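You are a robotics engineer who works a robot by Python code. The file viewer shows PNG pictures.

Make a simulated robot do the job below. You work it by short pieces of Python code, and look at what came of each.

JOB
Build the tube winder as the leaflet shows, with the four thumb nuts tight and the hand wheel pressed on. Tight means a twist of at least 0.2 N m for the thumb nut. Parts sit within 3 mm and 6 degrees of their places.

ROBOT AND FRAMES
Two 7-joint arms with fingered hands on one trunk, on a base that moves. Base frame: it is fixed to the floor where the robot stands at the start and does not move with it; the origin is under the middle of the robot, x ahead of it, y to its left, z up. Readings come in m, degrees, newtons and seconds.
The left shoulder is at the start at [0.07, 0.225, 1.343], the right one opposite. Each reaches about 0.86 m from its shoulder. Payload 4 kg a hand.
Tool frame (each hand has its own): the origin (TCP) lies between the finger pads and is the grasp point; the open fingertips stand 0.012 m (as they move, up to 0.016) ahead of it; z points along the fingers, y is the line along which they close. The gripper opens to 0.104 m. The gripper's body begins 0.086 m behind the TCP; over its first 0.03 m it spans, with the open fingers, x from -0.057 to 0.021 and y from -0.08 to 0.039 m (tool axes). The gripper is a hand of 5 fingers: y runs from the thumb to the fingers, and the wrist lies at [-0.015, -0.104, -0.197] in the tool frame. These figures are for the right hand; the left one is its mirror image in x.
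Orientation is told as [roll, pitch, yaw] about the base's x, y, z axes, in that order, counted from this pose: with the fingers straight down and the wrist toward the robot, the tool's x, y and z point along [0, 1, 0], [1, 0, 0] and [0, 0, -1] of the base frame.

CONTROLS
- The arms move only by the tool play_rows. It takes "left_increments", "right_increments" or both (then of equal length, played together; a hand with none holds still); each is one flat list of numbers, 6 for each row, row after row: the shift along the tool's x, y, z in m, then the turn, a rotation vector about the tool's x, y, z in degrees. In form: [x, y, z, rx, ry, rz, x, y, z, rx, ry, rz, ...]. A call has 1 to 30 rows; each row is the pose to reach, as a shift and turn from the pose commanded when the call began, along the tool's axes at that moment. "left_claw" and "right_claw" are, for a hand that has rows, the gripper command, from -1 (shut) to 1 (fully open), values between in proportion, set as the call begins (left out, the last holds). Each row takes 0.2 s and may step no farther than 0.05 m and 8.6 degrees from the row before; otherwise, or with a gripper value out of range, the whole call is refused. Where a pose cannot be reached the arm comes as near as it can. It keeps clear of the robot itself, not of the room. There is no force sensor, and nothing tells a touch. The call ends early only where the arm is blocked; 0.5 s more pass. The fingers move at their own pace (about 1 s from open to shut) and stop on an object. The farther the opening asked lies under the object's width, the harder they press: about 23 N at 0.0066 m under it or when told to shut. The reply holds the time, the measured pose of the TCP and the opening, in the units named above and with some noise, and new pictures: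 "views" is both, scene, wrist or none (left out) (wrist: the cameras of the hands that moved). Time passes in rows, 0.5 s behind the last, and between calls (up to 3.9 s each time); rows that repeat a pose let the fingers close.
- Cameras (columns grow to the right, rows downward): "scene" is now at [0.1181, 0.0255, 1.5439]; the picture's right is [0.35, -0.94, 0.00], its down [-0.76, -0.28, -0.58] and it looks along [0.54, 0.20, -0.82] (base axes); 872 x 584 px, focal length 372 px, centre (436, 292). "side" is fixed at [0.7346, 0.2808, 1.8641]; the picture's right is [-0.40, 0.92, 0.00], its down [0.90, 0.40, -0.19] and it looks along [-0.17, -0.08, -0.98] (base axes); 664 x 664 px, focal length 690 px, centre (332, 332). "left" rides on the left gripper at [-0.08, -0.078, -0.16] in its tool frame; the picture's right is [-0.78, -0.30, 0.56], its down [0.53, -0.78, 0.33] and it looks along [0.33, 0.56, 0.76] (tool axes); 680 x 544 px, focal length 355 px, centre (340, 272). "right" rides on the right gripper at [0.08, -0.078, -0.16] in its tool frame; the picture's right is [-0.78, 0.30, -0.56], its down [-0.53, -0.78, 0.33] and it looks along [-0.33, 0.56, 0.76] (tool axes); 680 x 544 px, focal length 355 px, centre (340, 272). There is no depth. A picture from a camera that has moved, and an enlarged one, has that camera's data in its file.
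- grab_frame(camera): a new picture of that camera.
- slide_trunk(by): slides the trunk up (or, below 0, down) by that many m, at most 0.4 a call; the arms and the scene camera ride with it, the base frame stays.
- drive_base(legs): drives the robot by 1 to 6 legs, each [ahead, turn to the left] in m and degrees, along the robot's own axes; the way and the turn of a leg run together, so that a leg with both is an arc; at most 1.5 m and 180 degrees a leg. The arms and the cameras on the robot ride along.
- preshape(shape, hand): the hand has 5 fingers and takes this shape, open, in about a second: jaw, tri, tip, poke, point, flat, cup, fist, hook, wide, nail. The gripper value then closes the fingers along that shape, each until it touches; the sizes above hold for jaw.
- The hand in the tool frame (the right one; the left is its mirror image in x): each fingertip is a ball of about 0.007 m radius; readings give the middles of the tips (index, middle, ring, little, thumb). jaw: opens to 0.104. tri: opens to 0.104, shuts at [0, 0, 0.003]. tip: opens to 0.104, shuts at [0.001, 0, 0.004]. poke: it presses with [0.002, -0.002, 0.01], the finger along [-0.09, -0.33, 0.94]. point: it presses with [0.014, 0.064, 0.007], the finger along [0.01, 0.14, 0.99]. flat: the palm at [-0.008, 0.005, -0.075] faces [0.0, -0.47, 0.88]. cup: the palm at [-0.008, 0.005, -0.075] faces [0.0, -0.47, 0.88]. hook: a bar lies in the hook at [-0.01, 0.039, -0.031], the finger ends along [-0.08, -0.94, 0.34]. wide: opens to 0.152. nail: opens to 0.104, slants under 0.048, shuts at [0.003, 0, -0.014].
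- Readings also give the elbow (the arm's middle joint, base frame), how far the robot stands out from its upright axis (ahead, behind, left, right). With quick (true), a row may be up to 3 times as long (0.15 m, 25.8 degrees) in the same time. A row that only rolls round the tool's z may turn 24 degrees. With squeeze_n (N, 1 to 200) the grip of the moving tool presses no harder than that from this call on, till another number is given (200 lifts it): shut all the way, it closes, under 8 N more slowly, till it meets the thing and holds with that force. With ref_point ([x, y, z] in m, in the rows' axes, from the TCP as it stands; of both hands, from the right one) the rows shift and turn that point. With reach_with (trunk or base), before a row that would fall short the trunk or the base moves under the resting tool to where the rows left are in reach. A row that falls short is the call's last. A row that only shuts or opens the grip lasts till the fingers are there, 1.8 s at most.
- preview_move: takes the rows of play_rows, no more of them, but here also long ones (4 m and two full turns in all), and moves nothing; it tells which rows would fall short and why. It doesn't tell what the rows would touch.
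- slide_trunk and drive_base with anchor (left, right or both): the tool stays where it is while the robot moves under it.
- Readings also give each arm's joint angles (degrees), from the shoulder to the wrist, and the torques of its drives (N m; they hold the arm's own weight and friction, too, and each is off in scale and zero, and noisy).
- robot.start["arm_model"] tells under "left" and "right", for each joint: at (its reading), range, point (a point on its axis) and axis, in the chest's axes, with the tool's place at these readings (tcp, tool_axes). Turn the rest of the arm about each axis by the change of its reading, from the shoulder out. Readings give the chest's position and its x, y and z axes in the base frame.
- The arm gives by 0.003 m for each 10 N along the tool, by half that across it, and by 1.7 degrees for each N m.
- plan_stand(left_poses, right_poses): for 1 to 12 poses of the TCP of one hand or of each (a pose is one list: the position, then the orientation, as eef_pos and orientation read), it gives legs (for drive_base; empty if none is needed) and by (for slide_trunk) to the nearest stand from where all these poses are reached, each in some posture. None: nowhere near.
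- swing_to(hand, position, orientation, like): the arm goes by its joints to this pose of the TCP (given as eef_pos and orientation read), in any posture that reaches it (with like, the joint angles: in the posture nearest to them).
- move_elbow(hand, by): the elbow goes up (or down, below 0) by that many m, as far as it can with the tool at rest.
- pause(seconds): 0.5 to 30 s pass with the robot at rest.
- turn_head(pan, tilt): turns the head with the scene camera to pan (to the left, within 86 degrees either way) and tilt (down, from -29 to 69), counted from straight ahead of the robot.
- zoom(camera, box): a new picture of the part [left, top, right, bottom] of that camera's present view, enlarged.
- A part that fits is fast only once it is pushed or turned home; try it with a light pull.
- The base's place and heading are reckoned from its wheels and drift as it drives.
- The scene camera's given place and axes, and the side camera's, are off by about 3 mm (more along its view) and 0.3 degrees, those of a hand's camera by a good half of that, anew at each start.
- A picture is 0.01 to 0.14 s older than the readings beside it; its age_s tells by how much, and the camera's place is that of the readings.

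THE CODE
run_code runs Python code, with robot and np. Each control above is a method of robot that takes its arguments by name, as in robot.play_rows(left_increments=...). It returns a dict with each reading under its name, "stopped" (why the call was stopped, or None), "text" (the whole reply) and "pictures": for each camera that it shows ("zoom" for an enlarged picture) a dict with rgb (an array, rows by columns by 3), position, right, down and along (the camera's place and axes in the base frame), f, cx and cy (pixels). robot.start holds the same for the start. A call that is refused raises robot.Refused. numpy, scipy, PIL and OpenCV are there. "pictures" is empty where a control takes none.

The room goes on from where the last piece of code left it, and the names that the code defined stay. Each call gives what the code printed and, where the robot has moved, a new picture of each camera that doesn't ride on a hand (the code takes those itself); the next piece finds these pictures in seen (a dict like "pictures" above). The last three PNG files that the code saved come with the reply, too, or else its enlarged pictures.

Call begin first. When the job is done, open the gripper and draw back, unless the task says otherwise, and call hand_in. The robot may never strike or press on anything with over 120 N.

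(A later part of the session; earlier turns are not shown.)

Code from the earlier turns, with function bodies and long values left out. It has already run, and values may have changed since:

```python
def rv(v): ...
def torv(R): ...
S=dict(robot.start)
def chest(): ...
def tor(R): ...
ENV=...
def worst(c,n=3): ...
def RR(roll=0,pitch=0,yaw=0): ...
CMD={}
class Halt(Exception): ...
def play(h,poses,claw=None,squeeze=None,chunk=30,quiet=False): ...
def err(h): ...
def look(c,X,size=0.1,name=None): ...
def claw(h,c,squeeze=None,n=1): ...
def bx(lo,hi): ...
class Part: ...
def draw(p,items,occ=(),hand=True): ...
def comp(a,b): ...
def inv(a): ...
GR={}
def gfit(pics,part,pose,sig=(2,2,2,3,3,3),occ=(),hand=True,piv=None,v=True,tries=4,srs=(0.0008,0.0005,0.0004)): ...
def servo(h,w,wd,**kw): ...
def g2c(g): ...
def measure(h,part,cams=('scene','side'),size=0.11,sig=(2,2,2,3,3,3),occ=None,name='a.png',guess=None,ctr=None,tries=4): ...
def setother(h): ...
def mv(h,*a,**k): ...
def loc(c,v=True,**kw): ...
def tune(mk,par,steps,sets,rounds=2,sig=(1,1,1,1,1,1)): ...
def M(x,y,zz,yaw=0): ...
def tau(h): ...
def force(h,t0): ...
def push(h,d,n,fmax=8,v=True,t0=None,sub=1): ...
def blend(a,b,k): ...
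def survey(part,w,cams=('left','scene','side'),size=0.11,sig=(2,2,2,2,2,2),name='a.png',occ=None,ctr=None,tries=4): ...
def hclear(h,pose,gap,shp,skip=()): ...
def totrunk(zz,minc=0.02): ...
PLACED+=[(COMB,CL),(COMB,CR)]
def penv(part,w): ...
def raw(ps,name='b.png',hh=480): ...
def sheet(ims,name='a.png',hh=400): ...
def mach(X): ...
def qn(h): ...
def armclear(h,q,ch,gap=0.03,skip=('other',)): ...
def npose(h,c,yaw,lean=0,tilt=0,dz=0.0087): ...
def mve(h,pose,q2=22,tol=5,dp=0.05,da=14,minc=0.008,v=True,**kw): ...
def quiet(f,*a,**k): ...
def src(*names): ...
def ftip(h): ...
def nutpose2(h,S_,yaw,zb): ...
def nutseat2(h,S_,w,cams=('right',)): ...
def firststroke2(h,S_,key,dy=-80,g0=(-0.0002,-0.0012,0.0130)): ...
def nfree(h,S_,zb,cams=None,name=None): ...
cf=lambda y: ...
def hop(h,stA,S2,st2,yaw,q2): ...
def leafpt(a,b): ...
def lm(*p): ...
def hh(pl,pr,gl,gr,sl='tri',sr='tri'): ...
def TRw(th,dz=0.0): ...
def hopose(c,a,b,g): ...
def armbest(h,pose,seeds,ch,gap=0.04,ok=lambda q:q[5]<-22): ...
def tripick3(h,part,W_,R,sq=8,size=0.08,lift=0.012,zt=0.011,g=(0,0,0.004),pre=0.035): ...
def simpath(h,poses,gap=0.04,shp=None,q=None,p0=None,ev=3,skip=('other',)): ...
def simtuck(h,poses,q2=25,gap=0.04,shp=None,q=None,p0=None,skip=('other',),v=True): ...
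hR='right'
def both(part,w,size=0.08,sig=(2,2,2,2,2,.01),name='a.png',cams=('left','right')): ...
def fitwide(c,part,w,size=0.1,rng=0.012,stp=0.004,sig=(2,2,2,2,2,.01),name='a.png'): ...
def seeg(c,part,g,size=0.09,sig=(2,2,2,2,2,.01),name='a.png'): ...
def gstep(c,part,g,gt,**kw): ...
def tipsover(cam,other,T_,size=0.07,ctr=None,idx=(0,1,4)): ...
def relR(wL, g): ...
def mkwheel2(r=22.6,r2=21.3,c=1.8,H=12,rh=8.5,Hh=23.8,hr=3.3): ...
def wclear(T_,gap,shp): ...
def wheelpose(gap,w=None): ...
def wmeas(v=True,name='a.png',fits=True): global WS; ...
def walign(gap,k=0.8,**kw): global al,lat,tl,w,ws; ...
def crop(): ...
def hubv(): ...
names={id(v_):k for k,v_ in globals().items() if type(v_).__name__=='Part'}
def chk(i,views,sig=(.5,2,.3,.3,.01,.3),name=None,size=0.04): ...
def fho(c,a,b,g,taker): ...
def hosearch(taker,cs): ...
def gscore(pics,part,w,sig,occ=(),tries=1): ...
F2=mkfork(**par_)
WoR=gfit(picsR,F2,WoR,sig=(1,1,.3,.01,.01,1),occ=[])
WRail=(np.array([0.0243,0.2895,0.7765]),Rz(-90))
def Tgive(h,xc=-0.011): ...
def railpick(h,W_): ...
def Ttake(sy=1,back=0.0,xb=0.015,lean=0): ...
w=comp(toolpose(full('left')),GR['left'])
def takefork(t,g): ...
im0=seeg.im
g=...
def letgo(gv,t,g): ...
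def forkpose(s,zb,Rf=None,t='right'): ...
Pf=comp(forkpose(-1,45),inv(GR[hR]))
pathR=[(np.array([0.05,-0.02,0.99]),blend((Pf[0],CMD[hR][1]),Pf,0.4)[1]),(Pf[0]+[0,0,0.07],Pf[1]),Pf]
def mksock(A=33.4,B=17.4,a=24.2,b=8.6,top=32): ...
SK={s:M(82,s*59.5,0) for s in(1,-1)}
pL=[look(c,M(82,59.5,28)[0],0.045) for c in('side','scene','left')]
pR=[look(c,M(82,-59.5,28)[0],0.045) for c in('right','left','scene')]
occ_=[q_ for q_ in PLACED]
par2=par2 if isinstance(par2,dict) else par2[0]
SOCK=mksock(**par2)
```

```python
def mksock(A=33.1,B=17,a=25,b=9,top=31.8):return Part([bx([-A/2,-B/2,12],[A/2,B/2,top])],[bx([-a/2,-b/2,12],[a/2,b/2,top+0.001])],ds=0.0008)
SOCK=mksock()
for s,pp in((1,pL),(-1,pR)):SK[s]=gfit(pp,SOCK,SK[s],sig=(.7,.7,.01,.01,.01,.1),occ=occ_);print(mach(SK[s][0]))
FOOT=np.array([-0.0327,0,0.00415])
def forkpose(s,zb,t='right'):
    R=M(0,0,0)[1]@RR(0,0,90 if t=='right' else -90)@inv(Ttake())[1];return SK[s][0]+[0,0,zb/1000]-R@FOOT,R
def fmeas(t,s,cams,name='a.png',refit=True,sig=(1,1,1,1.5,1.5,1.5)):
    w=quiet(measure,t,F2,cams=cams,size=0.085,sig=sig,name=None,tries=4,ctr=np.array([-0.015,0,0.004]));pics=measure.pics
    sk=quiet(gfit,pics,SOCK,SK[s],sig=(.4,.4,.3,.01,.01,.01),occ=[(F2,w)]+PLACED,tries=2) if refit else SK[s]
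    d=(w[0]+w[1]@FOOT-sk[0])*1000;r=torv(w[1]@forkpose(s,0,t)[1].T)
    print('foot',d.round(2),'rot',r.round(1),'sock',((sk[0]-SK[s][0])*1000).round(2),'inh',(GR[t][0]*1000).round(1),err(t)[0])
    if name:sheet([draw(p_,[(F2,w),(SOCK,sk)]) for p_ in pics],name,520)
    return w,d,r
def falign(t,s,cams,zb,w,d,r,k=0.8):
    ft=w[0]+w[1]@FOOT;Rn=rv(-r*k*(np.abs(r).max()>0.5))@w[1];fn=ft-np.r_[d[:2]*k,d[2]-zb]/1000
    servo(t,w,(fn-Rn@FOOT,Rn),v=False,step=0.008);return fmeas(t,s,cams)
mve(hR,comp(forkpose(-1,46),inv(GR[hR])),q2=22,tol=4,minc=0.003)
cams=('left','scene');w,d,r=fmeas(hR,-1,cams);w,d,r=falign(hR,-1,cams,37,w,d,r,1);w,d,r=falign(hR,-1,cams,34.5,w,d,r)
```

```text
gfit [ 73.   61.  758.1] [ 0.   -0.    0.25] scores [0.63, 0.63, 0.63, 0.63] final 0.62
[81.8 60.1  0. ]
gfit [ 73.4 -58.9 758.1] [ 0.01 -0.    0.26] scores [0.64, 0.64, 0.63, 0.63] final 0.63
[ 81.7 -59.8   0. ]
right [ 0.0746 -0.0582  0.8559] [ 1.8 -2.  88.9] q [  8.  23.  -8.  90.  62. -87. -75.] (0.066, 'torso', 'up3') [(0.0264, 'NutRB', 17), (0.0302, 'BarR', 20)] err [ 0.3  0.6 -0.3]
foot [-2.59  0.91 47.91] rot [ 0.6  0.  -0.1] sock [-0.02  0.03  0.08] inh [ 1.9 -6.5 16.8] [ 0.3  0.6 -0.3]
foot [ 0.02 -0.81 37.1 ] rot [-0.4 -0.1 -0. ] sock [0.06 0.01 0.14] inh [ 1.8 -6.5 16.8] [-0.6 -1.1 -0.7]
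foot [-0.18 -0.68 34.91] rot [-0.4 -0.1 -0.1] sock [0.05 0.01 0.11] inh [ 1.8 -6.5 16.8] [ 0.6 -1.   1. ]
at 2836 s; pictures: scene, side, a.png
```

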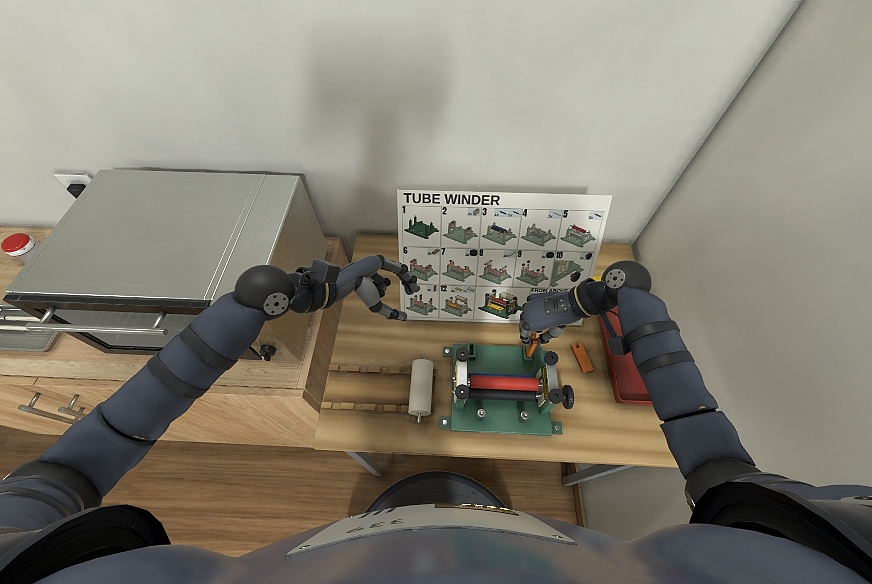

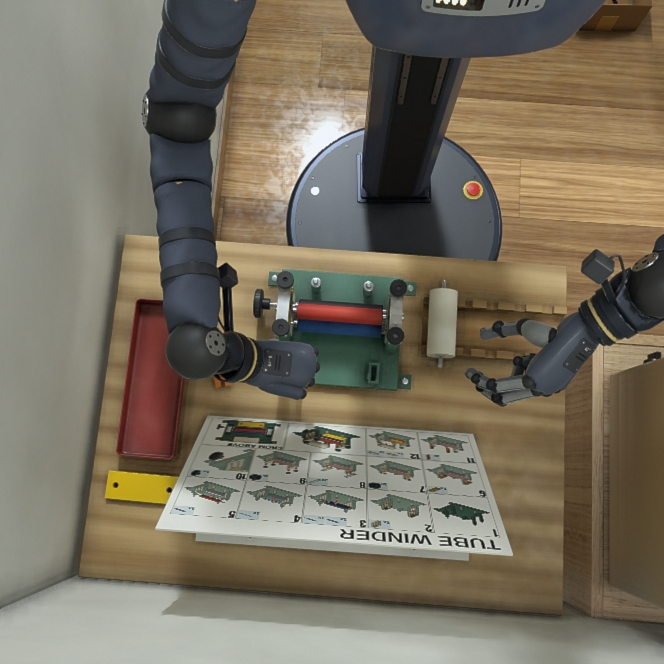

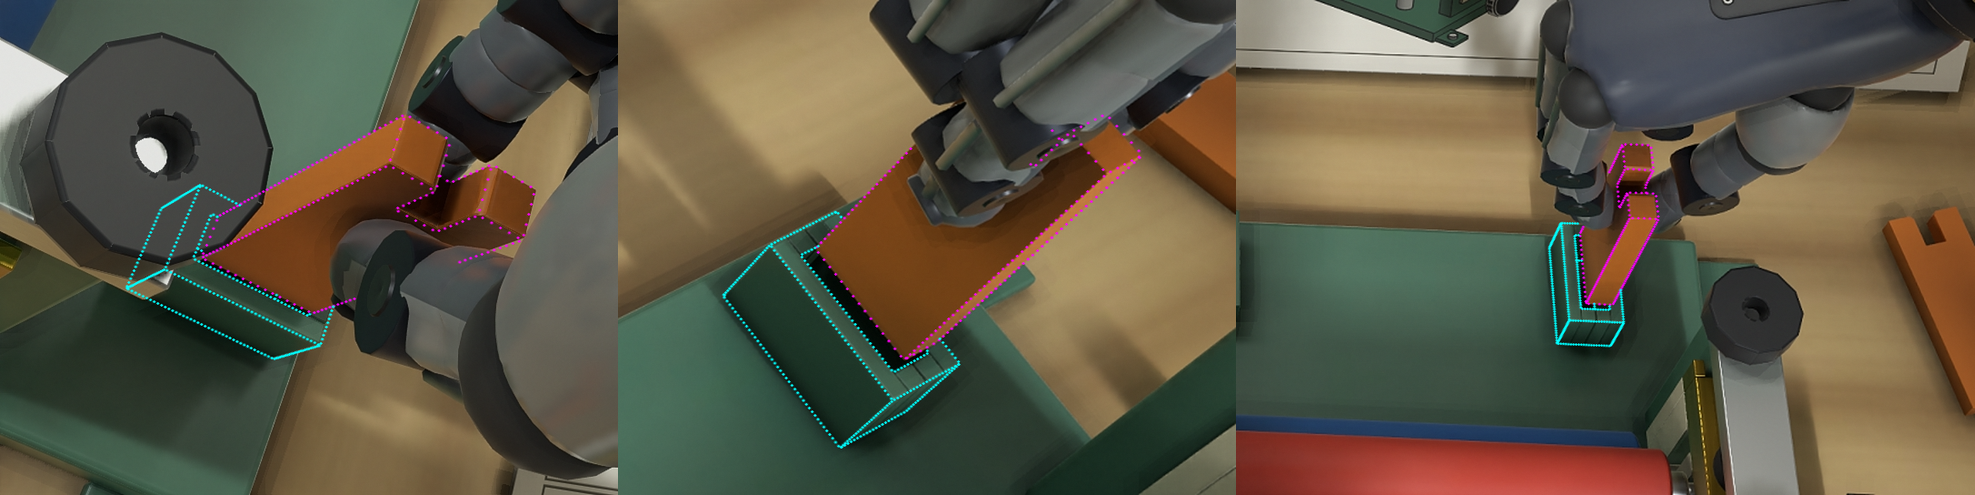

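```python
def finsert(t,s,cams,w,d,r):
    t0=tau(t);stuck=0
    for i in range(22):
        if d[2]>32.2:
            if np.abs(d[:2]).max()>0.35 and d[2]<34.5 and stuck<3:dd=np.r_[-d[:2]*0.8,0.0];stuck+=1
            else:dd=np.r_[-d[:2]*0.6,-1.3];stuck=0
        else:dd=np.r_[-d[:2]*0.4,-(1.5 if d[2]>29 or d[2]<16 else 3.5)]
        z0=d[2];push(t,list(dd/1000),1,fmax=99,v=False);F=force(t,t0);w,d,r=fmeas(t,s,cams,refit=d[2]>31);print('     F',np.round(F,1))
        if F[2]>4 and z0-d[2]<0.6 or np.abs(r).max()>3:break
    return w,d,r
w,d,r=finsert(hR,-1,cams,w,d,r)
```

```text
foot [-0.3   0.47 33.73] rot [-0.4 -0.  -0.1] sock [ 0.02 -0.    0.09] inh [ 1.9 -6.6 16.8] [-0.1  0.8  1. ]
     F [-0.4  0.  -0.3]
foot [ 0.05 -0.37 33.6 ] rot [-0.4 -0.1 -0.1] sock [0.06 0.01 0.06] inh [ 1.8 -6.5 16.9] [-0.7 -0.6  1. ]
     F [ 0.5  1.7 -0.6]
foot [ 0.11 -0.43 33.62] rot [-0.4 -0.1 -0.1] sock [0.06 0.   0.03] inh [ 1.8 -6.5 16.9] [-0.6 -1.   1. ]
     F [ 1.4  1.1 -0.7]
foot [ 0.05  0.45 33.41] rot [-0.4 -0.1 -0.1] sock [0.05 0.01 0.06] inh [ 1.8 -6.5 16.8] [-0.5 -0.5 -0.6]
     F [-0.5 -0.3 -0.3]
foot [ 0.13  0.62 32.06] rot [-0.3 -0.  -0.1] sock [ 0.04 -0.01  0.07] inh [ 1.8 -6.5 17. ] [ 0.2 -1.2  1.7]
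     F [-0.8 -0.2  0.2]
foot [ 0.31  0.05 30.43] rot [-0.4 -0.1 -0.1] sock [0.05 0.   0.1 ] inh [ 1.8 -6.6 16.7] [ 0.9 -0.6 -0.7]
     F [-0.1 -0.2 -0.2]
foot [ 0.33 -0.02 29.14] rot [-0.5 -0.  -0.1] sock [0. 0. 0.] inh [ 1.8 -6.6 16.8] [ 1.  -0.1  1.2]
     F [-0.6 -0.1 -0. ]
foot [-0.34 -0.04 28.15] rot [-0.6 -0.1 -0.1] sock [0. 0. 0.] inh [ 1.8 -6.6 16.6] [-0.5  0.   0.3]
     F [ 1.7  0.6 -0.1]
foot [-0.17 -0.68 23.66] rot [-0.  -0.2 -0.1] sock [0. 0. 0.] inh [ 1.8 -6.5 16.8] [-0.5 -1.9 -0.7]
     F [-0.1  0.1 -0.6]
foot [ 0.04 -0.1  20.29] rot [-0.6 -0.1 -0.2] sock [0. 0. 0.] inh [ 1.8 -6.6 16.6] [-0.1 -0.8  0.4]
     F [-0.9 -0.1  0.2]
foot [-0.15 -0.22 17.02] rot [-0.7 -0.  -0.2] sock [0. 0. 0.] inh [ 1.8 -6.6 16.5] [-1.6  0.  -0.3]
     F [ 0.  -0.1 -0.4]
foot [ 0.18 -0.28 13.78] rot [-0.8 -0.2 -0.1] sock [0. 0. 0.] inh [ 1.7 -6.7 16.6] [-0.3 -0.3  0.8]
     F [-0.4 -0.3 -0.3]
foot [-0.4  -0.28 12.84] rot [-0.9  0.3 -0.1] sock [0. 0. 0.] inh [ 1.9 -6.7 16.4] [-0.3 -1.2  0.9]
     F [ 0.2 -0.4  0.3]
foot [-0.31 -0.24 12.78] rot [-0.9  0.1 -0.1] sock [0. 0. 0.] inh [ 1.9 -6.7 16.2] [-0.5 -1.2  2.1]
     F [-0.5 -0.7  2. ]
foot [-0.25 -0.09 12.74] rot [-0.8  0.  -0.1] sock [0. 0. 0.] inh [ 2.  -6.7 15.8] [-0.2 -0.7  2.5]
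     F [-0.5 -1.5  5.3]
at 2843 s; pictures: scene, side, a.png
```

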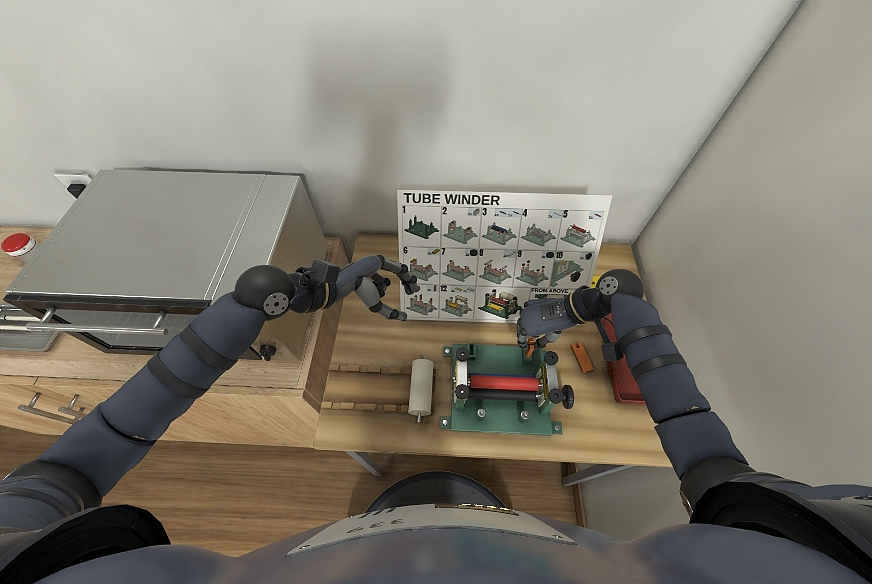

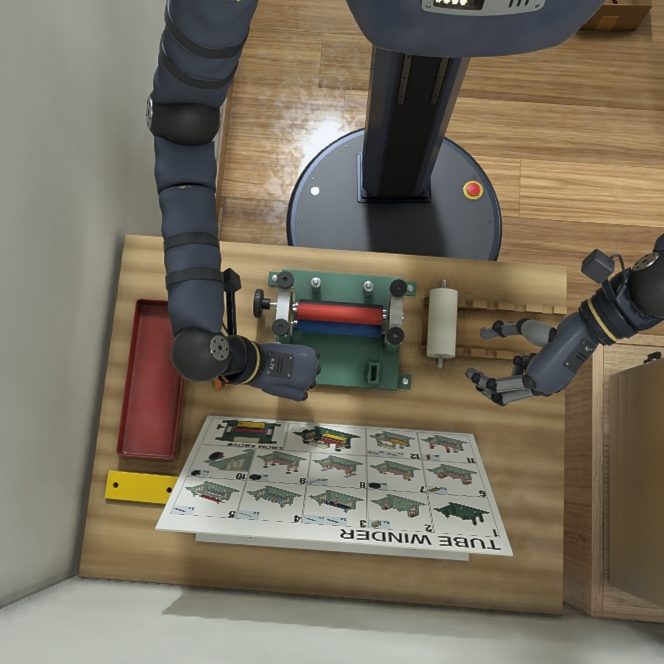

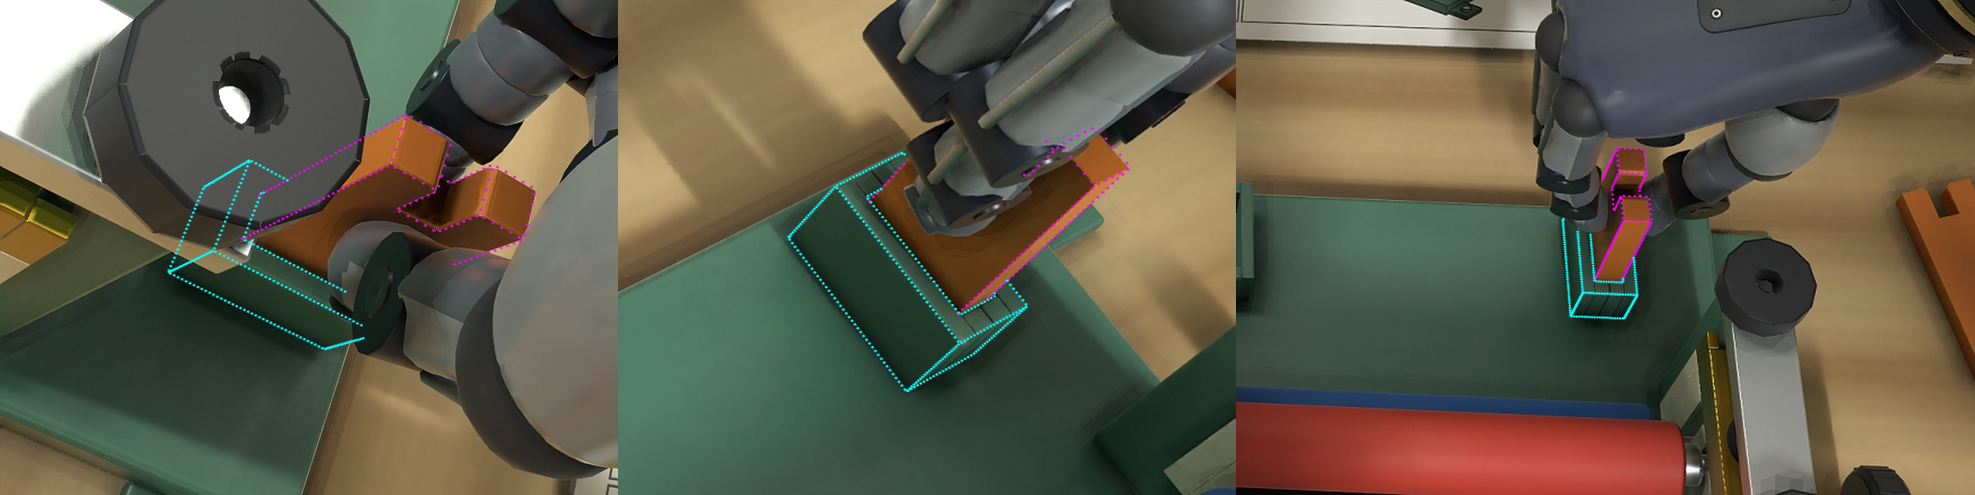

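```python
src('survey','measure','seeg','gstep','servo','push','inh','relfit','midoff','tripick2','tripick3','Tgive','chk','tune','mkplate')
import inspect
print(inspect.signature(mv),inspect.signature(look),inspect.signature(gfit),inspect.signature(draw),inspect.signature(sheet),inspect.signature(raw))
h='right'
print(claw(h,g2c(0.026),n=4),err(h))
mv(h,d=[0,0,0.012],free=False,check=False,v=False,step=0.004)
mv(h,d=[0,0,0.04],free=False,check=False,v=True,step=0.015)
print(S['right_finger_gap'],qn(h),armclear(h,qn(h),chest()))
```

```text
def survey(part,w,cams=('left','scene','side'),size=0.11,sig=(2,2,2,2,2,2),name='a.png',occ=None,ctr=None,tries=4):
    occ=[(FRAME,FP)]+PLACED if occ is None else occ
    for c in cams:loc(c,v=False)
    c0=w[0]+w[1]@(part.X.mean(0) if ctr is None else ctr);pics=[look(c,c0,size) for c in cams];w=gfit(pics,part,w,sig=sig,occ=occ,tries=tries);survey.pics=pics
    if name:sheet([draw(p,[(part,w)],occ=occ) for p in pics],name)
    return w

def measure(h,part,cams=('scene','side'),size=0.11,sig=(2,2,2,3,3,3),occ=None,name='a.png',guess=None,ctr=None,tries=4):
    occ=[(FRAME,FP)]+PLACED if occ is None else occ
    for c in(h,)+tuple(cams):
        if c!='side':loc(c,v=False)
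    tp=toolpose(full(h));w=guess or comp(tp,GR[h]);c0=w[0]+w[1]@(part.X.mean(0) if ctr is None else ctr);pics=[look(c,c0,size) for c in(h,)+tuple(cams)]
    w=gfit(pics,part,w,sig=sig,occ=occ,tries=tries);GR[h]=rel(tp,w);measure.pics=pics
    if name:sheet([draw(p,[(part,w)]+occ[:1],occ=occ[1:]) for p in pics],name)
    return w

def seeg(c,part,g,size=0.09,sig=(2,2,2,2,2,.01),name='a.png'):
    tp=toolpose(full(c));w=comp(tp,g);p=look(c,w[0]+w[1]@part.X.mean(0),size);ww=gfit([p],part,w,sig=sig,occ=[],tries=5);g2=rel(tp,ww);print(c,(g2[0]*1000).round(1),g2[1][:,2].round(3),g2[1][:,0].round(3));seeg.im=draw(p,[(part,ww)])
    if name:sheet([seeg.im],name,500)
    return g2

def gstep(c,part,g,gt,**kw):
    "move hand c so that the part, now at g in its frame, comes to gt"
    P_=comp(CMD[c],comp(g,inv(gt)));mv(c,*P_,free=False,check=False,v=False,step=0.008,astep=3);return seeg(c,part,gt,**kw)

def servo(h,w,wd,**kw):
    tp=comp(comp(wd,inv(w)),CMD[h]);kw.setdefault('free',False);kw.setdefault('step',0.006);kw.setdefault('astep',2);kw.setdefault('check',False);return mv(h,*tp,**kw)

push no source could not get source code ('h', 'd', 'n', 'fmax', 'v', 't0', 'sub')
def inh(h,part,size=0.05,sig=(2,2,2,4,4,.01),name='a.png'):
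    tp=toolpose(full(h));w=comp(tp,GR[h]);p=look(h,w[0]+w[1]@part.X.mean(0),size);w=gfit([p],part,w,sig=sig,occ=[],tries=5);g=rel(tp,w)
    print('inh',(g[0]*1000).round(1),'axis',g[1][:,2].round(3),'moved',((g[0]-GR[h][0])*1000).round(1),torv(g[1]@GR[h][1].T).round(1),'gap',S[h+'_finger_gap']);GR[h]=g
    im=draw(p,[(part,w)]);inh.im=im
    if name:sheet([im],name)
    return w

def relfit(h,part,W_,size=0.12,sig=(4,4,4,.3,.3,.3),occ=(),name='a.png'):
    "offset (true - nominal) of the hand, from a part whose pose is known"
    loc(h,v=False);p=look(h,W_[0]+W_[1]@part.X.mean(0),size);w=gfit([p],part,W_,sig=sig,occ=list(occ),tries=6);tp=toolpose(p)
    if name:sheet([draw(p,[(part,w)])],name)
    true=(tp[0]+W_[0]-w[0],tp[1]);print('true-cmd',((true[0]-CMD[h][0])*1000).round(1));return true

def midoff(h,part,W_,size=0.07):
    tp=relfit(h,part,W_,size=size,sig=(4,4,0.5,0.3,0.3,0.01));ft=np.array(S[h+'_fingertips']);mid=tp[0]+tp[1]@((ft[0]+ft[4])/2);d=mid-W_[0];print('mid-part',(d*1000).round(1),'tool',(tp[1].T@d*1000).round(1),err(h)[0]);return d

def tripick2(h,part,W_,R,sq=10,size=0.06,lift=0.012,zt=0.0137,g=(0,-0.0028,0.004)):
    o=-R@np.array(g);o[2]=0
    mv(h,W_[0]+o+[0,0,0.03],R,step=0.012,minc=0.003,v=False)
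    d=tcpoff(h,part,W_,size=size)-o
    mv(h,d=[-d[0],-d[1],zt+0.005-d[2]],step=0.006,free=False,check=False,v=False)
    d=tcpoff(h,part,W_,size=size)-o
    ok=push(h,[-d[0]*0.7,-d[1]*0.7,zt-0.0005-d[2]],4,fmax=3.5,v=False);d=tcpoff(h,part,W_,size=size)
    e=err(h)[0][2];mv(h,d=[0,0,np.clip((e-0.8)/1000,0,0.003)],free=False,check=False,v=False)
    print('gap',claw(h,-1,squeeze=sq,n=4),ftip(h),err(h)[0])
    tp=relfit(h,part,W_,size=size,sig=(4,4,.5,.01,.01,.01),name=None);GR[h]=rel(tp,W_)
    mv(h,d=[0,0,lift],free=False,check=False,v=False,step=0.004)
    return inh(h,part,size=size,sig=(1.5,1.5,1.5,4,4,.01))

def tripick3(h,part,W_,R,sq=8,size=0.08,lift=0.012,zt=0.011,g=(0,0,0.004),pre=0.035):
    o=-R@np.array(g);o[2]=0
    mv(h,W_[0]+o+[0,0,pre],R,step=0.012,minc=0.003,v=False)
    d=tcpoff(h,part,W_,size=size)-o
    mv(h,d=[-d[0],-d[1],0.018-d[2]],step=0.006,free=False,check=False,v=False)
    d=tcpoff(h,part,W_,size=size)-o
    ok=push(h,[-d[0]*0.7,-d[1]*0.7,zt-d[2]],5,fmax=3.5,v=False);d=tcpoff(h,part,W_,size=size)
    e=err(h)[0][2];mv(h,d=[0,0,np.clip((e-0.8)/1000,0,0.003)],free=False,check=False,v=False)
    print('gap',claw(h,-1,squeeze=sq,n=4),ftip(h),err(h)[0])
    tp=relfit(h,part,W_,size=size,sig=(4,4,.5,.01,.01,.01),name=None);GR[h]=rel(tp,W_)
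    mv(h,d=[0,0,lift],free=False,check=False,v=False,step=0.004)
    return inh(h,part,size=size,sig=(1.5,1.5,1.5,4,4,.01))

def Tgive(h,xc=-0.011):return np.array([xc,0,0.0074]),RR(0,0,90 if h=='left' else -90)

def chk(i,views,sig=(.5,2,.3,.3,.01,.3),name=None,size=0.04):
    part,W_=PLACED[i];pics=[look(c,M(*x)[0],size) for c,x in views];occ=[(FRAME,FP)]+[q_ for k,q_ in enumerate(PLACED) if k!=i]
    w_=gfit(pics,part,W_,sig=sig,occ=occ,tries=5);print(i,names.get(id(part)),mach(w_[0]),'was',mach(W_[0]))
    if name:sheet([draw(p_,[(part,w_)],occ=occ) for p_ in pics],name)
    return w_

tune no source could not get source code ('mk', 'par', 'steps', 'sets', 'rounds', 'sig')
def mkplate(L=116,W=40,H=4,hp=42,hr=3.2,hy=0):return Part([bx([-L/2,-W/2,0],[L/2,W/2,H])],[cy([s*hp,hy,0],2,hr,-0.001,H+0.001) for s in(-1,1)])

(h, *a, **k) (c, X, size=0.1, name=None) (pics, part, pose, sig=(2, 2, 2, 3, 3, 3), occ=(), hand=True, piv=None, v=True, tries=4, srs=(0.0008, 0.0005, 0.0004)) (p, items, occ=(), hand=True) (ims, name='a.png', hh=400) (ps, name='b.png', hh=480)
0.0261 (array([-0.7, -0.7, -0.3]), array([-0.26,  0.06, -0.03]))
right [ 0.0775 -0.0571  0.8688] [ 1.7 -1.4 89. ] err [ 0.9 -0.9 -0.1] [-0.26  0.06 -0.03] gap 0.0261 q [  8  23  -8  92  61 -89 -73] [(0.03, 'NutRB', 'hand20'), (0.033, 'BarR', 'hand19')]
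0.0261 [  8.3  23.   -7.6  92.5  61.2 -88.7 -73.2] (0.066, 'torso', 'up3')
at 2847 s; pictures: scene, side
```

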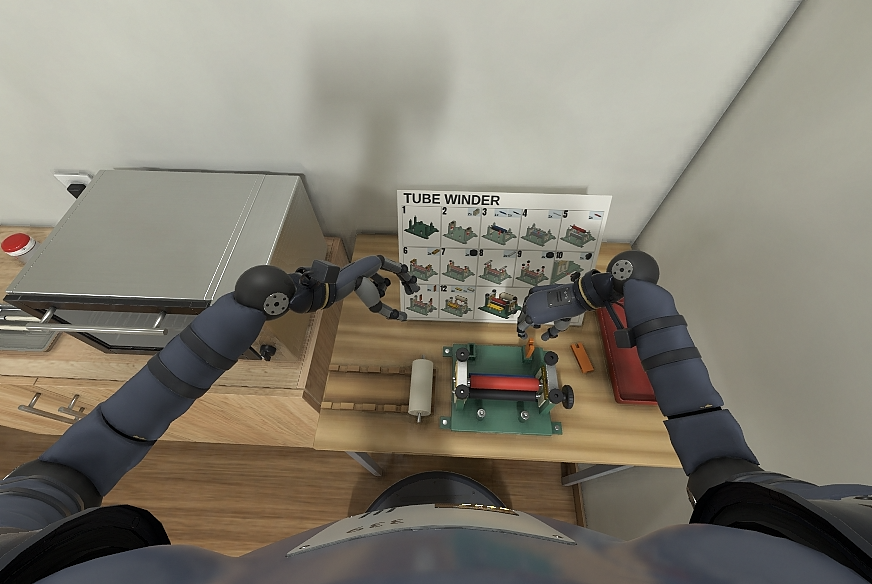

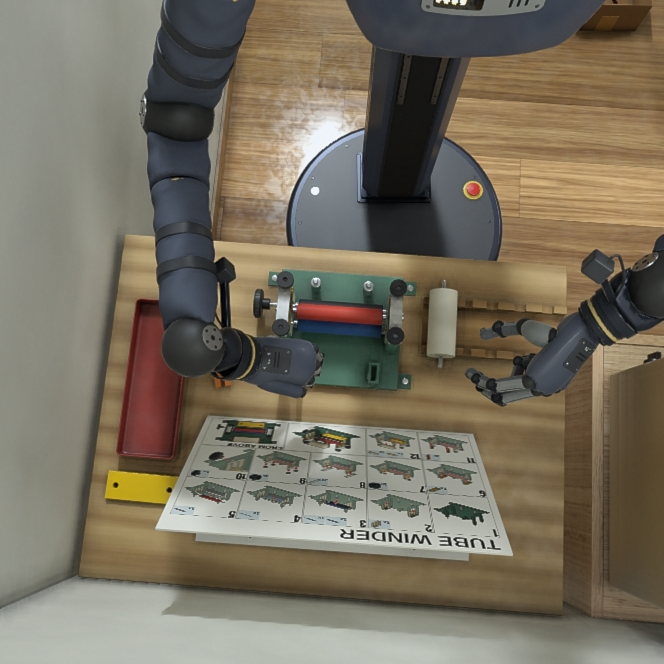

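```python
WF1=survey(F2,w,cams=('left','right','scene'),size=0.1,sig=(1,1,1,2,2,2))
print(mach(WF1[0]+WF1[1]@FOOT),mach(WF1[0]),torv(WF1[1]@forkpose(-1,0)[1].T),FOOT,SK[-1],mach(SK[-1][0]))
print([ (i,names.get(id(p_))) for i,(p_,w_) in enumerate(PLACED)]);print(list(ENV.keys()))
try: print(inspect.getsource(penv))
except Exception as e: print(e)
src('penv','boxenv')
```

```text
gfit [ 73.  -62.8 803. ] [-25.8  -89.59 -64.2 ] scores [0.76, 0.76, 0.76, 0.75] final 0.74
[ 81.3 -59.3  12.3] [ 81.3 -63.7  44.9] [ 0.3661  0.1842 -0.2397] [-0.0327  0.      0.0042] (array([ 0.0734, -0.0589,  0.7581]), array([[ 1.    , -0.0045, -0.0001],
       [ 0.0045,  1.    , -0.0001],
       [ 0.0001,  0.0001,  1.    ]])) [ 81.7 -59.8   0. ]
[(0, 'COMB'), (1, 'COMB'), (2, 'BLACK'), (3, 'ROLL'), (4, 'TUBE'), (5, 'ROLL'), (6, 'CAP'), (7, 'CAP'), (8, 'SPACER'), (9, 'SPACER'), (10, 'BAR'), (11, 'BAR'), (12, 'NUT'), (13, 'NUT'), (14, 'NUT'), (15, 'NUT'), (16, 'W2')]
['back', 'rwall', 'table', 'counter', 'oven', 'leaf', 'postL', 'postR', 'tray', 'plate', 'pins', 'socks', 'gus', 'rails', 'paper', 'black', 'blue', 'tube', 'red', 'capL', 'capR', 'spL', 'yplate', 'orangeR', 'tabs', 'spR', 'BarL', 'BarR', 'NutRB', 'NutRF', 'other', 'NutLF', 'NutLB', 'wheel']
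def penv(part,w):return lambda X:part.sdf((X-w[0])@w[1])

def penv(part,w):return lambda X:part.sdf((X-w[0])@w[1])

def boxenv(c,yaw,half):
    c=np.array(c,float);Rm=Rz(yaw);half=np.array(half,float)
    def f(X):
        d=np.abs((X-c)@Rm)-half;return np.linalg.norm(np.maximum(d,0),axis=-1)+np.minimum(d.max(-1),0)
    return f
at 2847 s; pictures: a.png
```

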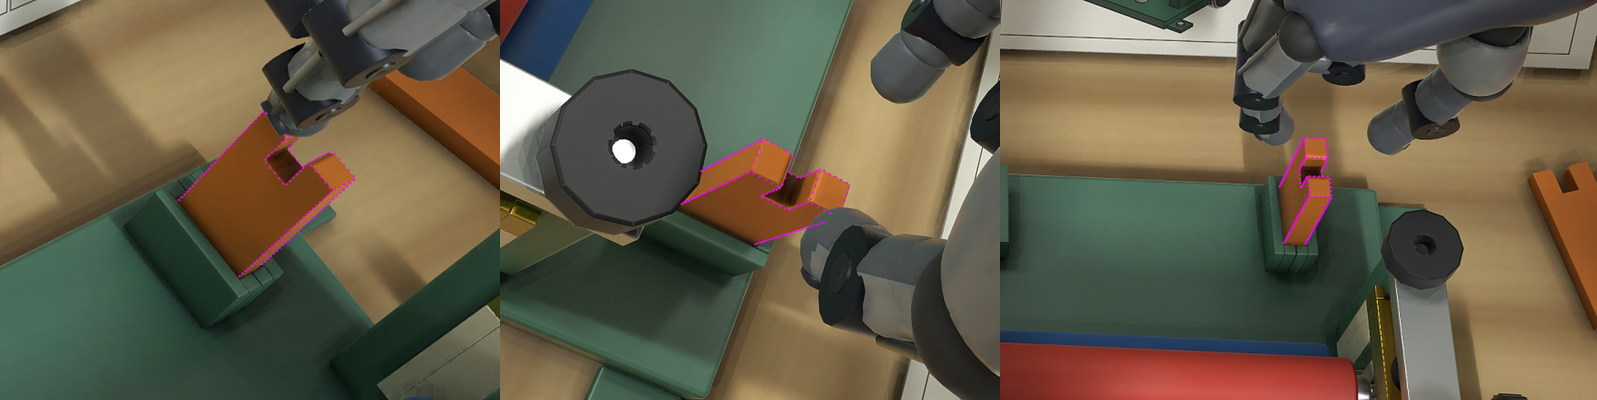

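```python
PLACED.append((F2,WF1));ENV['forkR']=penv(F2,WF1)
WoR=survey(F2,WoR,cams=('right','scene'),size=0.12,sig=(3,3,.01,.01,.01,3))
print(WoR[0],np.degrees(np.arctan2(WoR[1][1,0],WoR[1][0,0])))
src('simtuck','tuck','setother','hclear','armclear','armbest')
print(WRail,CMD['left'][0],tor(CMD['left'][1]),chest()[0])
```

```text
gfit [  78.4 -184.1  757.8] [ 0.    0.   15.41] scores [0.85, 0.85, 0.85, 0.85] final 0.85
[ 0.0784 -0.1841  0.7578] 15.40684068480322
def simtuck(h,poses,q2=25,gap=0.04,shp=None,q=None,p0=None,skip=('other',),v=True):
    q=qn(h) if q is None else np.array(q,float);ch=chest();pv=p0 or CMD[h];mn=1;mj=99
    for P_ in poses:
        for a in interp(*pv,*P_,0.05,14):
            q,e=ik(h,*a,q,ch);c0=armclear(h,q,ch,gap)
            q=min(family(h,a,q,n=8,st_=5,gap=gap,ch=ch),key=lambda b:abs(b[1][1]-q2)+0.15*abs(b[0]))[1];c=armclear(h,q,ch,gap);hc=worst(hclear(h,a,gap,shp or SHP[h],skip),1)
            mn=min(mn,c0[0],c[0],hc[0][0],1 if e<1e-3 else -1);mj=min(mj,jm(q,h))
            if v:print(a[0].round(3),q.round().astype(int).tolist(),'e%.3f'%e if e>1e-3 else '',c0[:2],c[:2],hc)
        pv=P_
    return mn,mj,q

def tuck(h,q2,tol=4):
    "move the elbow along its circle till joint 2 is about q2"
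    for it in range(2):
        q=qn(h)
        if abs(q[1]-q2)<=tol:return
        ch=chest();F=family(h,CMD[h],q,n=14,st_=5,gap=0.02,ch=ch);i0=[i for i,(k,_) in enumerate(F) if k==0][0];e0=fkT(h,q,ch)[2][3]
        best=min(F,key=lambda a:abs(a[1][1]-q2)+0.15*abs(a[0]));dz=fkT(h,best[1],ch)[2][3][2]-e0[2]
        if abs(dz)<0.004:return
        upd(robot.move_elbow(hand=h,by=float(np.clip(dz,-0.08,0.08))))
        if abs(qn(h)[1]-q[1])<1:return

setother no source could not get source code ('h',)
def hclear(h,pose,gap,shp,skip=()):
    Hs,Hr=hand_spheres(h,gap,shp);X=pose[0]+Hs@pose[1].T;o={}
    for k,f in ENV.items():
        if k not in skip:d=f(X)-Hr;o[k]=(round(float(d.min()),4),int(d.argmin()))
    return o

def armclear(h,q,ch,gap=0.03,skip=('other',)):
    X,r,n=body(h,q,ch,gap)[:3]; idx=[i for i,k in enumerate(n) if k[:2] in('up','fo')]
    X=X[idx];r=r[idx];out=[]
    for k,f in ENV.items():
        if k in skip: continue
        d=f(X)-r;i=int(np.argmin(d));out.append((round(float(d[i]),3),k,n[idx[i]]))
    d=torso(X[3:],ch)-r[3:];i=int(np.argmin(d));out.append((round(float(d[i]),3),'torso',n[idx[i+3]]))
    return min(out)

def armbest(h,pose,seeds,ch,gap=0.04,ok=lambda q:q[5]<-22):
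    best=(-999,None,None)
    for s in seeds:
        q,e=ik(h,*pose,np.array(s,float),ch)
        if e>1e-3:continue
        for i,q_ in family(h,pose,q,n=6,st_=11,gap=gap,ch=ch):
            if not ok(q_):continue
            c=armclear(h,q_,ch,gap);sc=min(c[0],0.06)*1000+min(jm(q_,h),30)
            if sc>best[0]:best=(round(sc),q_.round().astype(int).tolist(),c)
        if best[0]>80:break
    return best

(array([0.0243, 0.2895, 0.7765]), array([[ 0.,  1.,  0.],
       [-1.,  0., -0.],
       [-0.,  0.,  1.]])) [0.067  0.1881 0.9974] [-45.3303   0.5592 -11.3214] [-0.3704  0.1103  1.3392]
at 2847 s; pictures: a.png
```

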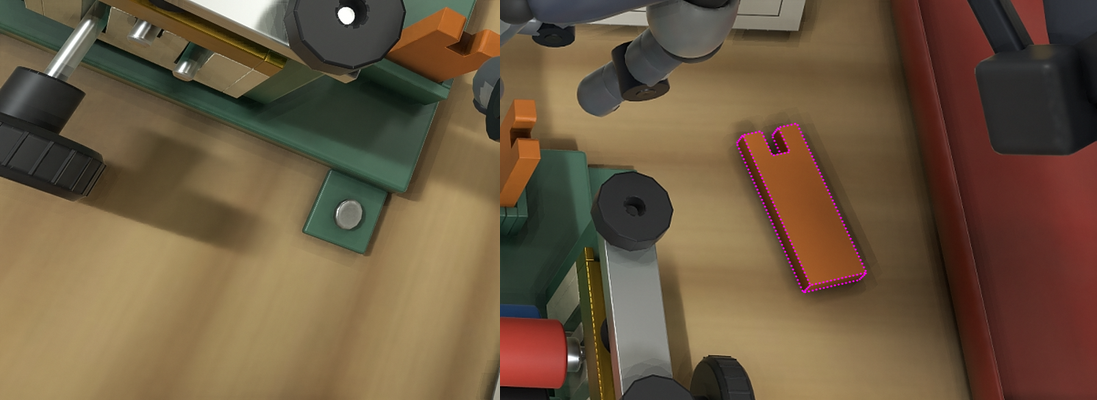

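```python
h='right';setother(h)
c=WoR[0]+WoR[1]@[0,0,0]
Pp=npose(h,c,105.4)
print(Pp[0],tor(Pp[1]),worst(hclear(h,Pp,0.035,'nail',('other','orangeR','table')),4))
P1=(np.array([0.0775,-0.07,0.89]),RR(0,0,90));P2=(Pp[0]+[0,0,0.11],Pp[1])
print(simtuck(h,[P1,P2,Pp],q2=20,gap=0.035,shp='nail',skip=('other','orangeR','table')))
Pr=npose(h,WRail[0],0)
Pa=(np.array([0.06,-0.06,0.91]),RR(0,0,75));Pb=(np.array([0.03,0.2,0.9]),RR(0,0,10))
print(simtuck(h,[(Pp[0]+[0,0,0.13],Pp[1]),Pa,Pb,(Pr[0]+[0,0,0.03],Pr[1]),Pr],q2=20,gap=0.025,shp='nail',skip=('other','orangeR','table'),p0=Pp,q=None))
```

```text
[ 0.0813 -0.1833  0.752 ] [  0.    0.  105.4] [(0.0001, 'tray', 17), (0.016, 'tabs', 24), (0.0336, 'leaf', 45), (0.038, 'plate', 24)]
[ 0.078 -0.07   0.89 ] [8, 20, -2, 97, 57, -95, -75]  (0.071, 'torso') (0.059, 'torso') [(0.04, 'NutRB', 19)]
[ 0.079 -0.108  0.881] [9, 19, 4, 91, 56, -102, -86]  (0.07, 'torso') (0.058, 'torso') [(0.0313, 'NutRB', 26)]
[ 0.08  -0.146  0.871] [11, 21, 7, 85, 56, -105, -96]  (0.069, 'torso') (0.064, 'torso') [(0.0332, 'NutRB', 24)]
[ 0.081 -0.183  0.862] [13, 21, 12, 78, 52, -110, -107]  (0.06, 'rwall') (0.06, 'rwall') [(0.0541, 'NutRB', 25)]
[ 0.081 -0.183  0.825] [14, 20, 11, 72, 50, -105, -112]  (0.06, 'rwall') (0.06, 'rwall') [(0.0467, 'NutRB', 22)]
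[ 0.081 -0.183  0.789] [15, 20, 9, 64, 49, -100, -116]  (0.06, 'rwall') (0.06, 'rwall') [(0.0263, 'tray', 20)]
[ 0.081 -0.183  0.752] [17, 21, 5, 54, 51, -93, -121]  (0.06, 'rwall') (0.06, 'rwall') [(0.0001, 'tray', 17)]
(0.0001, 4.7766659690276185, array([  16.8533,   20.5298,    5.0257,   54.2565,   51.2054,  -92.8564, -120.5108]))
[ 0.081 -0.183  0.795] [14, 20, 9, 65, 50, -100, -115]  (0.051, 'rwall') (0.06, 'rwall') [(0.0345, 'tray', 20)]
[ 0.081 -0.183  0.839] [13, 21, 10, 74, 52, -106, -110]  (0.06, 'rwall') (0.06, 'rwall') [(0.0525, 'NutRB', 22)]
[ 0.081 -0.183  0.882] [14, 21, 13, 82, 53, -113, -105]  (0.06, 'rwall') (0.06, 'rwall') [(0.0584, 'rwall', 0)]
[ 0.074 -0.142  0.891] [9, 19, 10, 91, 56, -106, -90]  (0.049, 'torso') (0.06, 'torso') [(0.0452, 'NutRB', 27)]
[ 0.067 -0.101  0.901] [4, 19, 6, 101, 56, -98, -74]  (0.043, 'torso') (0.056, 'torso') [(0.0398, 'NutRB', 26)]
[ 0.06 -0.06  0.91] [1, 19, 1, 109, 53, -90, -59]  (0.04, 'torso') (0.055, 'torso') [(0.0441, 'NutRB', 19)]
[ 0.055 -0.017  0.908] [-2, 19, -7, 114, 45, -81, -43]  (0.037, 'torso') (0.052, 'torso') [(0.0541, 'NutRB', 20)]
[0.05  0.027 0.907] [-2, 20, -18, 117, 33, -73, -22]  (0.031, 'torso') (0.054, 'torso') [(0.0524, 'NutLB', 26)]
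[0.045 0.07  0.905] [1, 19, -29, 118, 19, -71, -1]  (0.029, 'torso') (0.051, 'torso') [(0.0393, 'NutLB', 19)]
[0.04  0.113 0.903] [9, 20, -46, 116, 6, -73, 25]  (0.021, 'torso') (0.053, 'torso') [(0.0361, 'NutLB', 19)]
[0.035 0.157 0.902] [24, 20, -67, 112, 0, -80, 55]  (0.023, 'torso') (0.061, 'torso') [(0.0615, 'NutLB', 19)]
[0.03 0.2  0.9 ] [40, 13, -86, 105, 5, -89, 82]  (0.032, 'torso') (0.062, 'torso') [(0.0807, 'NutLB', 45)]
[0.028 0.229 0.867] [38, 7, -87, 95, 1, -87, 86]  (0.046, 'torso') (0.046, 'torso') [(0.0808, 'paper', 19)]
[0.026 0.258 0.834] [36, 0, -88, 83, -1, -84, 90]  (0.027, 'torso') (0.027, 'torso') [(0.0619, 'rails', 26)]
[0.024 0.286 0.801] [33, -8, -89, 70, -4, -80, 94]  (0.008, 'torso') (0.008, 'torso') [(0.0292, 'rails', 26)]
[0.024 0.286 0.771] [32, -9, -90, 63, -5, -75, 95]  (0.001, 'torso') (0.001, 'torso') [(0.0043, 'rails', 26)]
(0.001, 2.0043265359276035, array([ 32.0929,  -9.2159, -89.9506,  62.5459,  -4.9851, -74.809 ,  95.4421]))
at 2847 s; pictures: none, as the robot has not moved
```

```python
for lean in(0,-4,4,-8,8):
  for off in(0,0.003):
    P_=npose(h,c+WoR[1]@[0.002,off,0],105.4,lean=lean);print(lean,off,tor(P_[1]).round(),worst(hclear(h,P_,0.034,'nail',('other','orangeR','table')),3))
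ch=chest()
for dz in(0,-0.05,-0.1):
  ch2=(ch[0]+[0,0,dz],ch[1])
  for nm,pt,ya in(('rail',[0.0243,0.2895,0.7765],0),('rail',[0.0243,0.245,0.7765],0),('tab',[0.09,0.16,0.758],10),('tab',[0.09,0.2,0.758],10),('tab',[0.09,0.16,0.758],30)):
    P_=npose(h,pt,ya);print(dz,nm,pt,ya,armbest(h,P_,[[33,0,-88,80,0,-80,90],[20,20,-50,90,5,-70,50]],ch2),worst(hclear(h,P_,0.035,'nail',('other','table')),2))
```

```text
0 0 [  0.   0. 105.] [(0.0011, 'tray', 17), (0.0159, 'tabs', 24), (0.0319, 'leaf', 45)]
0 0.003 [  0.   0. 105.] [(0.004, 'tray', 17), (0.0132, 'tabs', 24), (0.0326, 'leaf', 45)]
-4 0 [  4.   0. 105.] [(0.0013, 'tray', 17), (0.0157, 'tabs', 24), (0.0287, 'leaf', 45)]
-4 0.003 [  4.   0. 105.] [(0.0042, 'tray', 17), (0.0131, 'tabs', 24), (0.0294, 'leaf', 45)]
4 0 [ -4.   0. 105.] [(0.0008, 'tray', 17), (0.0161, 'tabs', 24), (0.0352, 'leaf', 45)]
4 0.003 [ -4.   0. 105.] [(0.0037, 'tray', 17), (0.0134, 'tabs', 24), (0.0353, 'plate', 24)]
-8 0 [  8.   0. 105.] [(0.0016, 'tray', 17), (0.0156, 'tabs', 24), (0.0257, 'leaf', 45)]
-8 0.003 [  8.   0. 105.] [(0.0045, 'tray', 17), (0.0129, 'tabs', 24), (0.0263, 'leaf', 45)]
8 0 [ -8.   0. 105.] [(0.0006, 'tray', 17), (0.0162, 'tabs', 24), (0.0383, 'plate', 24)]
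8 0.003 [ -8.   0. 105.] [(0.0035, 'tray', 17), (0.0135, 'tabs', 24), (0.0354, 'plate', 24)]
0 rail [0.0243, 0.2895, 0.7765] 0 (30, [49, -13, -116, 63, 18, -73, 114], (0.02, 'torso', 'up3')) [(0.009, 'rails', 26), (0.0485, 'paper', 46)]
0 rail [0.0243, 0.245, 0.7765] 0 (56, [50, -5, -116, 73, 16, -75, 116], (0.038, 'torso', 'up3')) [(0.0072, 'paper', 46), (0.009, 'rails', 26)]
0 tab [0.09, 0.16, 0.758] 10 (75, [27, 12, -74, 76, -7, -59, 74], (0.045, 'postL', 'fore6')) [(-0.0016, 'paper', 15), (0.0021, 'rails', 17)]
0 tab [0.09, 0.2, 0.758] 10 (85, [54, 3, -118, 70, 15, -58, 108], (0.059, 'torso', 'up3')) [(-0.0003, 'paper', 17), (0.0021, 'rails', 17)]
0 tab [0.09, 0.16, 0.758] 30 (66, [18, 12, -58, 77, 1, -46, 37], (0.036, 'NutLB', 'fore6')) [(-0.0016, 'NutLB', 2), (0.0031, 'postL', 2)]
-0.05 rail [0.0243, 0.2895, 0.7765] 0 (46, [53, -10, -112, 74, 20, -80, 112], (0.033, 'torso', 'up3')) [(0.009, 'rails', 26), (0.0485, 'paper', 46)]
-0.05 rail [0.0243, 0.245, 0.7765] 0 (70, [54, -2, -112, 83, 18, -82, 114], (0.049, 'torso', 'up3')) [(0.0072, 'paper', 46), (0.009, 'rails', 26)]
-0.05 tab [0.09, 0.16, 0.758] 10 (75, [39, 17, -87, 87, 3, -67, 82], (0.045, 'postL', 'fore6')) [(-0.0016, 'paper', 15), (0.0021, 'rails', 17)]
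-0.05 tab [0.09, 0.2, 0.758] 10 (90, [54, 8, -108, 81, 14, -66, 99], (0.061, 'NutLF', 'fore5')) [(-0.0003, 'paper', 17), (0.0021, 'rails', 17)]
-0.05 tab [0.09, 0.16, 0.758] 30 (66, [19, 15, -57, 88, 3, -55, 35], (0.036, 'NutLB', 'fore6')) [(-0.0016, 'NutLB', 2), (0.0031, 'postL', 2)]
-0.1 rail [0.0243, 0.2895, 0.7765] 0 (58, [62, -10, -114, 82, 28, -84, 116], (0.045, 'torso', 'up3')) [(0.009, 'rails', 26), (0.0485, 'paper', 46)]
-0.1 rail [0.0243, 0.245, 0.7765] 0 (80, [63, -3, -114, 91, 26, -86, 117], (0.06, 'torso', 'up3')) [(0.0072, 'paper', 46), (0.009, 'rails', 26)]
-0.1 tab [0.09, 0.16, 0.758] 10 (75, [47, 19, -92, 96, 9, -73, 85], (0.045, 'NutLF', 'fore5')) [(-0.0016, 'paper', 15), (0.0021, 'rails', 17)]
-0.1 tab [0.09, 0.2, 0.758] 10 (89, [63, 9, -112, 90, 21, -70, 102], (0.059, 'NutLB', 'fore5')) [(-0.0003, 'paper', 17), (0.0021, 'rails', 17)]
-0.1 tab [0.09, 0.16, 0.758] 30 (66, [30, 21, -68, 97, 9, -62, 46], (0.036, 'NutLB', 'fore6')) [(-0.0016, 'NutLB', 2), (0.0031, 'postL', 2)]
at 2847 s; pictures: none, as the robot has not moved
```

```python
raw([look('scene',np.array([0.02,0.24,0.77]),0.3),look('side',np.array([0.02,0.24,0.77]),0.3)],'a.png',600)
```

```text
at 2847 s; pictures: a.png
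```

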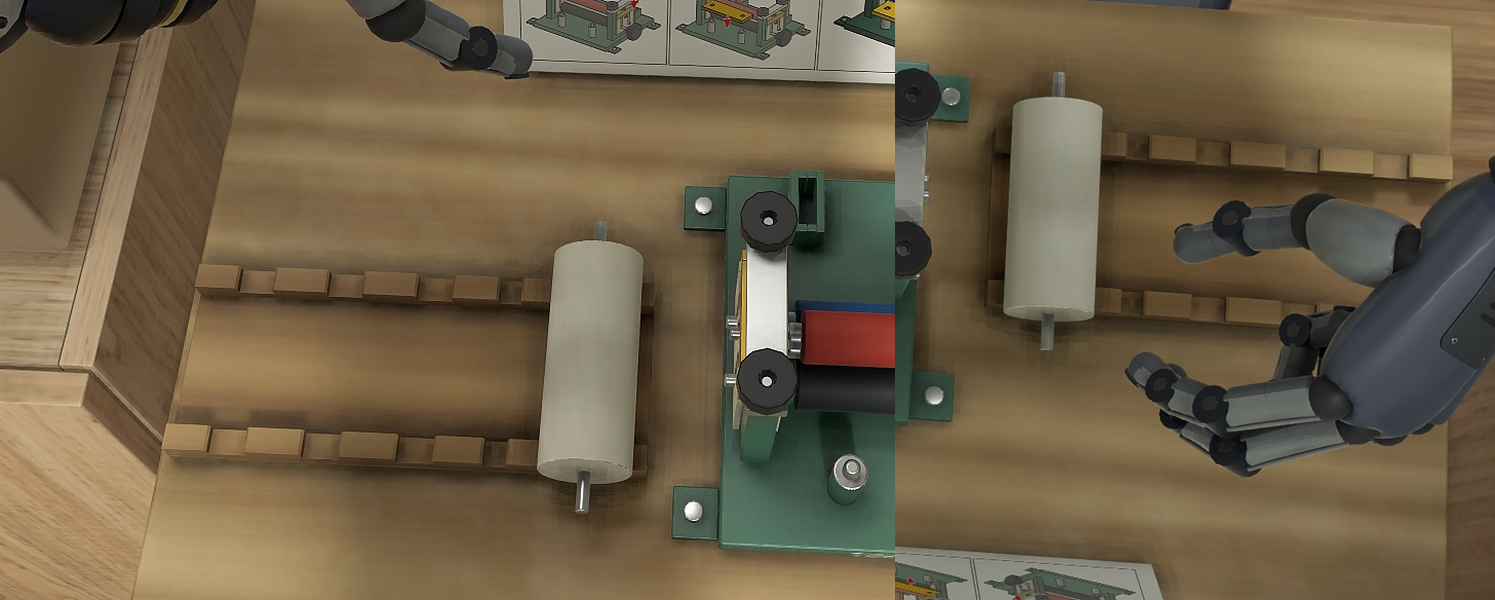

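```python
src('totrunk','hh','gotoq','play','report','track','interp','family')
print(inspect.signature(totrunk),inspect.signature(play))
for k,v_ in globals().copy().items():
    if k in('mv0','_mv','mv_old','mv1','MV'):print(k,v_)
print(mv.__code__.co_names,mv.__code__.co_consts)
for z_ in(0.95,1.0,1.05,1.1,1.15):print(z_,[round(float(ENV['oven'](np.array([[u_,0.55,z_]]))[0]),3) for u_ in(-0.1,0,0.1,0.2)])
print(qn('left'),armclear('left',qn('left'),chest()))
```

```text
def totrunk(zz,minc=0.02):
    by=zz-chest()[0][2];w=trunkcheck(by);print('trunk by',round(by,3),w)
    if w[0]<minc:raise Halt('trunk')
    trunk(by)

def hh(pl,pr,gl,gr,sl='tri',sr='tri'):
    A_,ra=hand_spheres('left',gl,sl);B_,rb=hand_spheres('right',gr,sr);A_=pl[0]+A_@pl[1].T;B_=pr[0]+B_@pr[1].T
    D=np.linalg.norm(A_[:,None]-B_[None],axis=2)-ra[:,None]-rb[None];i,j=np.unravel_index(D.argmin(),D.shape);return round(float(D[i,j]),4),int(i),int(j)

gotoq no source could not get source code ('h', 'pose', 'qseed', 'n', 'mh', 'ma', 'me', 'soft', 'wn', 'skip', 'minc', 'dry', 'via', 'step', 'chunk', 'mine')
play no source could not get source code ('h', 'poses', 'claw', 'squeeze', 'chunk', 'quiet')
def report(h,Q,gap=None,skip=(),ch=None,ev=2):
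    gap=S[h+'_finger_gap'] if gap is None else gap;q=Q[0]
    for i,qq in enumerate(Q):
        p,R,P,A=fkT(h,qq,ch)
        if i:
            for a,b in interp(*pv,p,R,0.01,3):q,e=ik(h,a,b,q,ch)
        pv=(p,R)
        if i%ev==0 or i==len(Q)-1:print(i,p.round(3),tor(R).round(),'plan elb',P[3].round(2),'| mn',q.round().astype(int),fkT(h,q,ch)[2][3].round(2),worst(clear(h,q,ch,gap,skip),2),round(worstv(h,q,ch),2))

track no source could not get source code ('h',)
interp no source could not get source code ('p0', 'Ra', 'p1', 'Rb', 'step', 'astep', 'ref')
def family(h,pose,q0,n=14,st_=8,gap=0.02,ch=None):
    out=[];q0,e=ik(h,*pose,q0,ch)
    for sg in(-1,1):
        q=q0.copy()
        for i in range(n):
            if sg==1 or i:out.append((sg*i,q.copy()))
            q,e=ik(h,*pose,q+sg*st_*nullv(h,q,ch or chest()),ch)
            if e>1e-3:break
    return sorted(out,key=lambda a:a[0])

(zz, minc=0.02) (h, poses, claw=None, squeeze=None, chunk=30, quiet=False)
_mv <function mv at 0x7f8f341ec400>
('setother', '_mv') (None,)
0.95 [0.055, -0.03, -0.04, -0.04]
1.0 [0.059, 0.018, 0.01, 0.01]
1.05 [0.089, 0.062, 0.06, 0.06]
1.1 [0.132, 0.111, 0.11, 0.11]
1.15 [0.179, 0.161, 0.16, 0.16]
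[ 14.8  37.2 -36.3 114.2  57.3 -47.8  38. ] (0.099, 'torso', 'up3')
at 2847 s; pictures: none, as the robot has not moved
```

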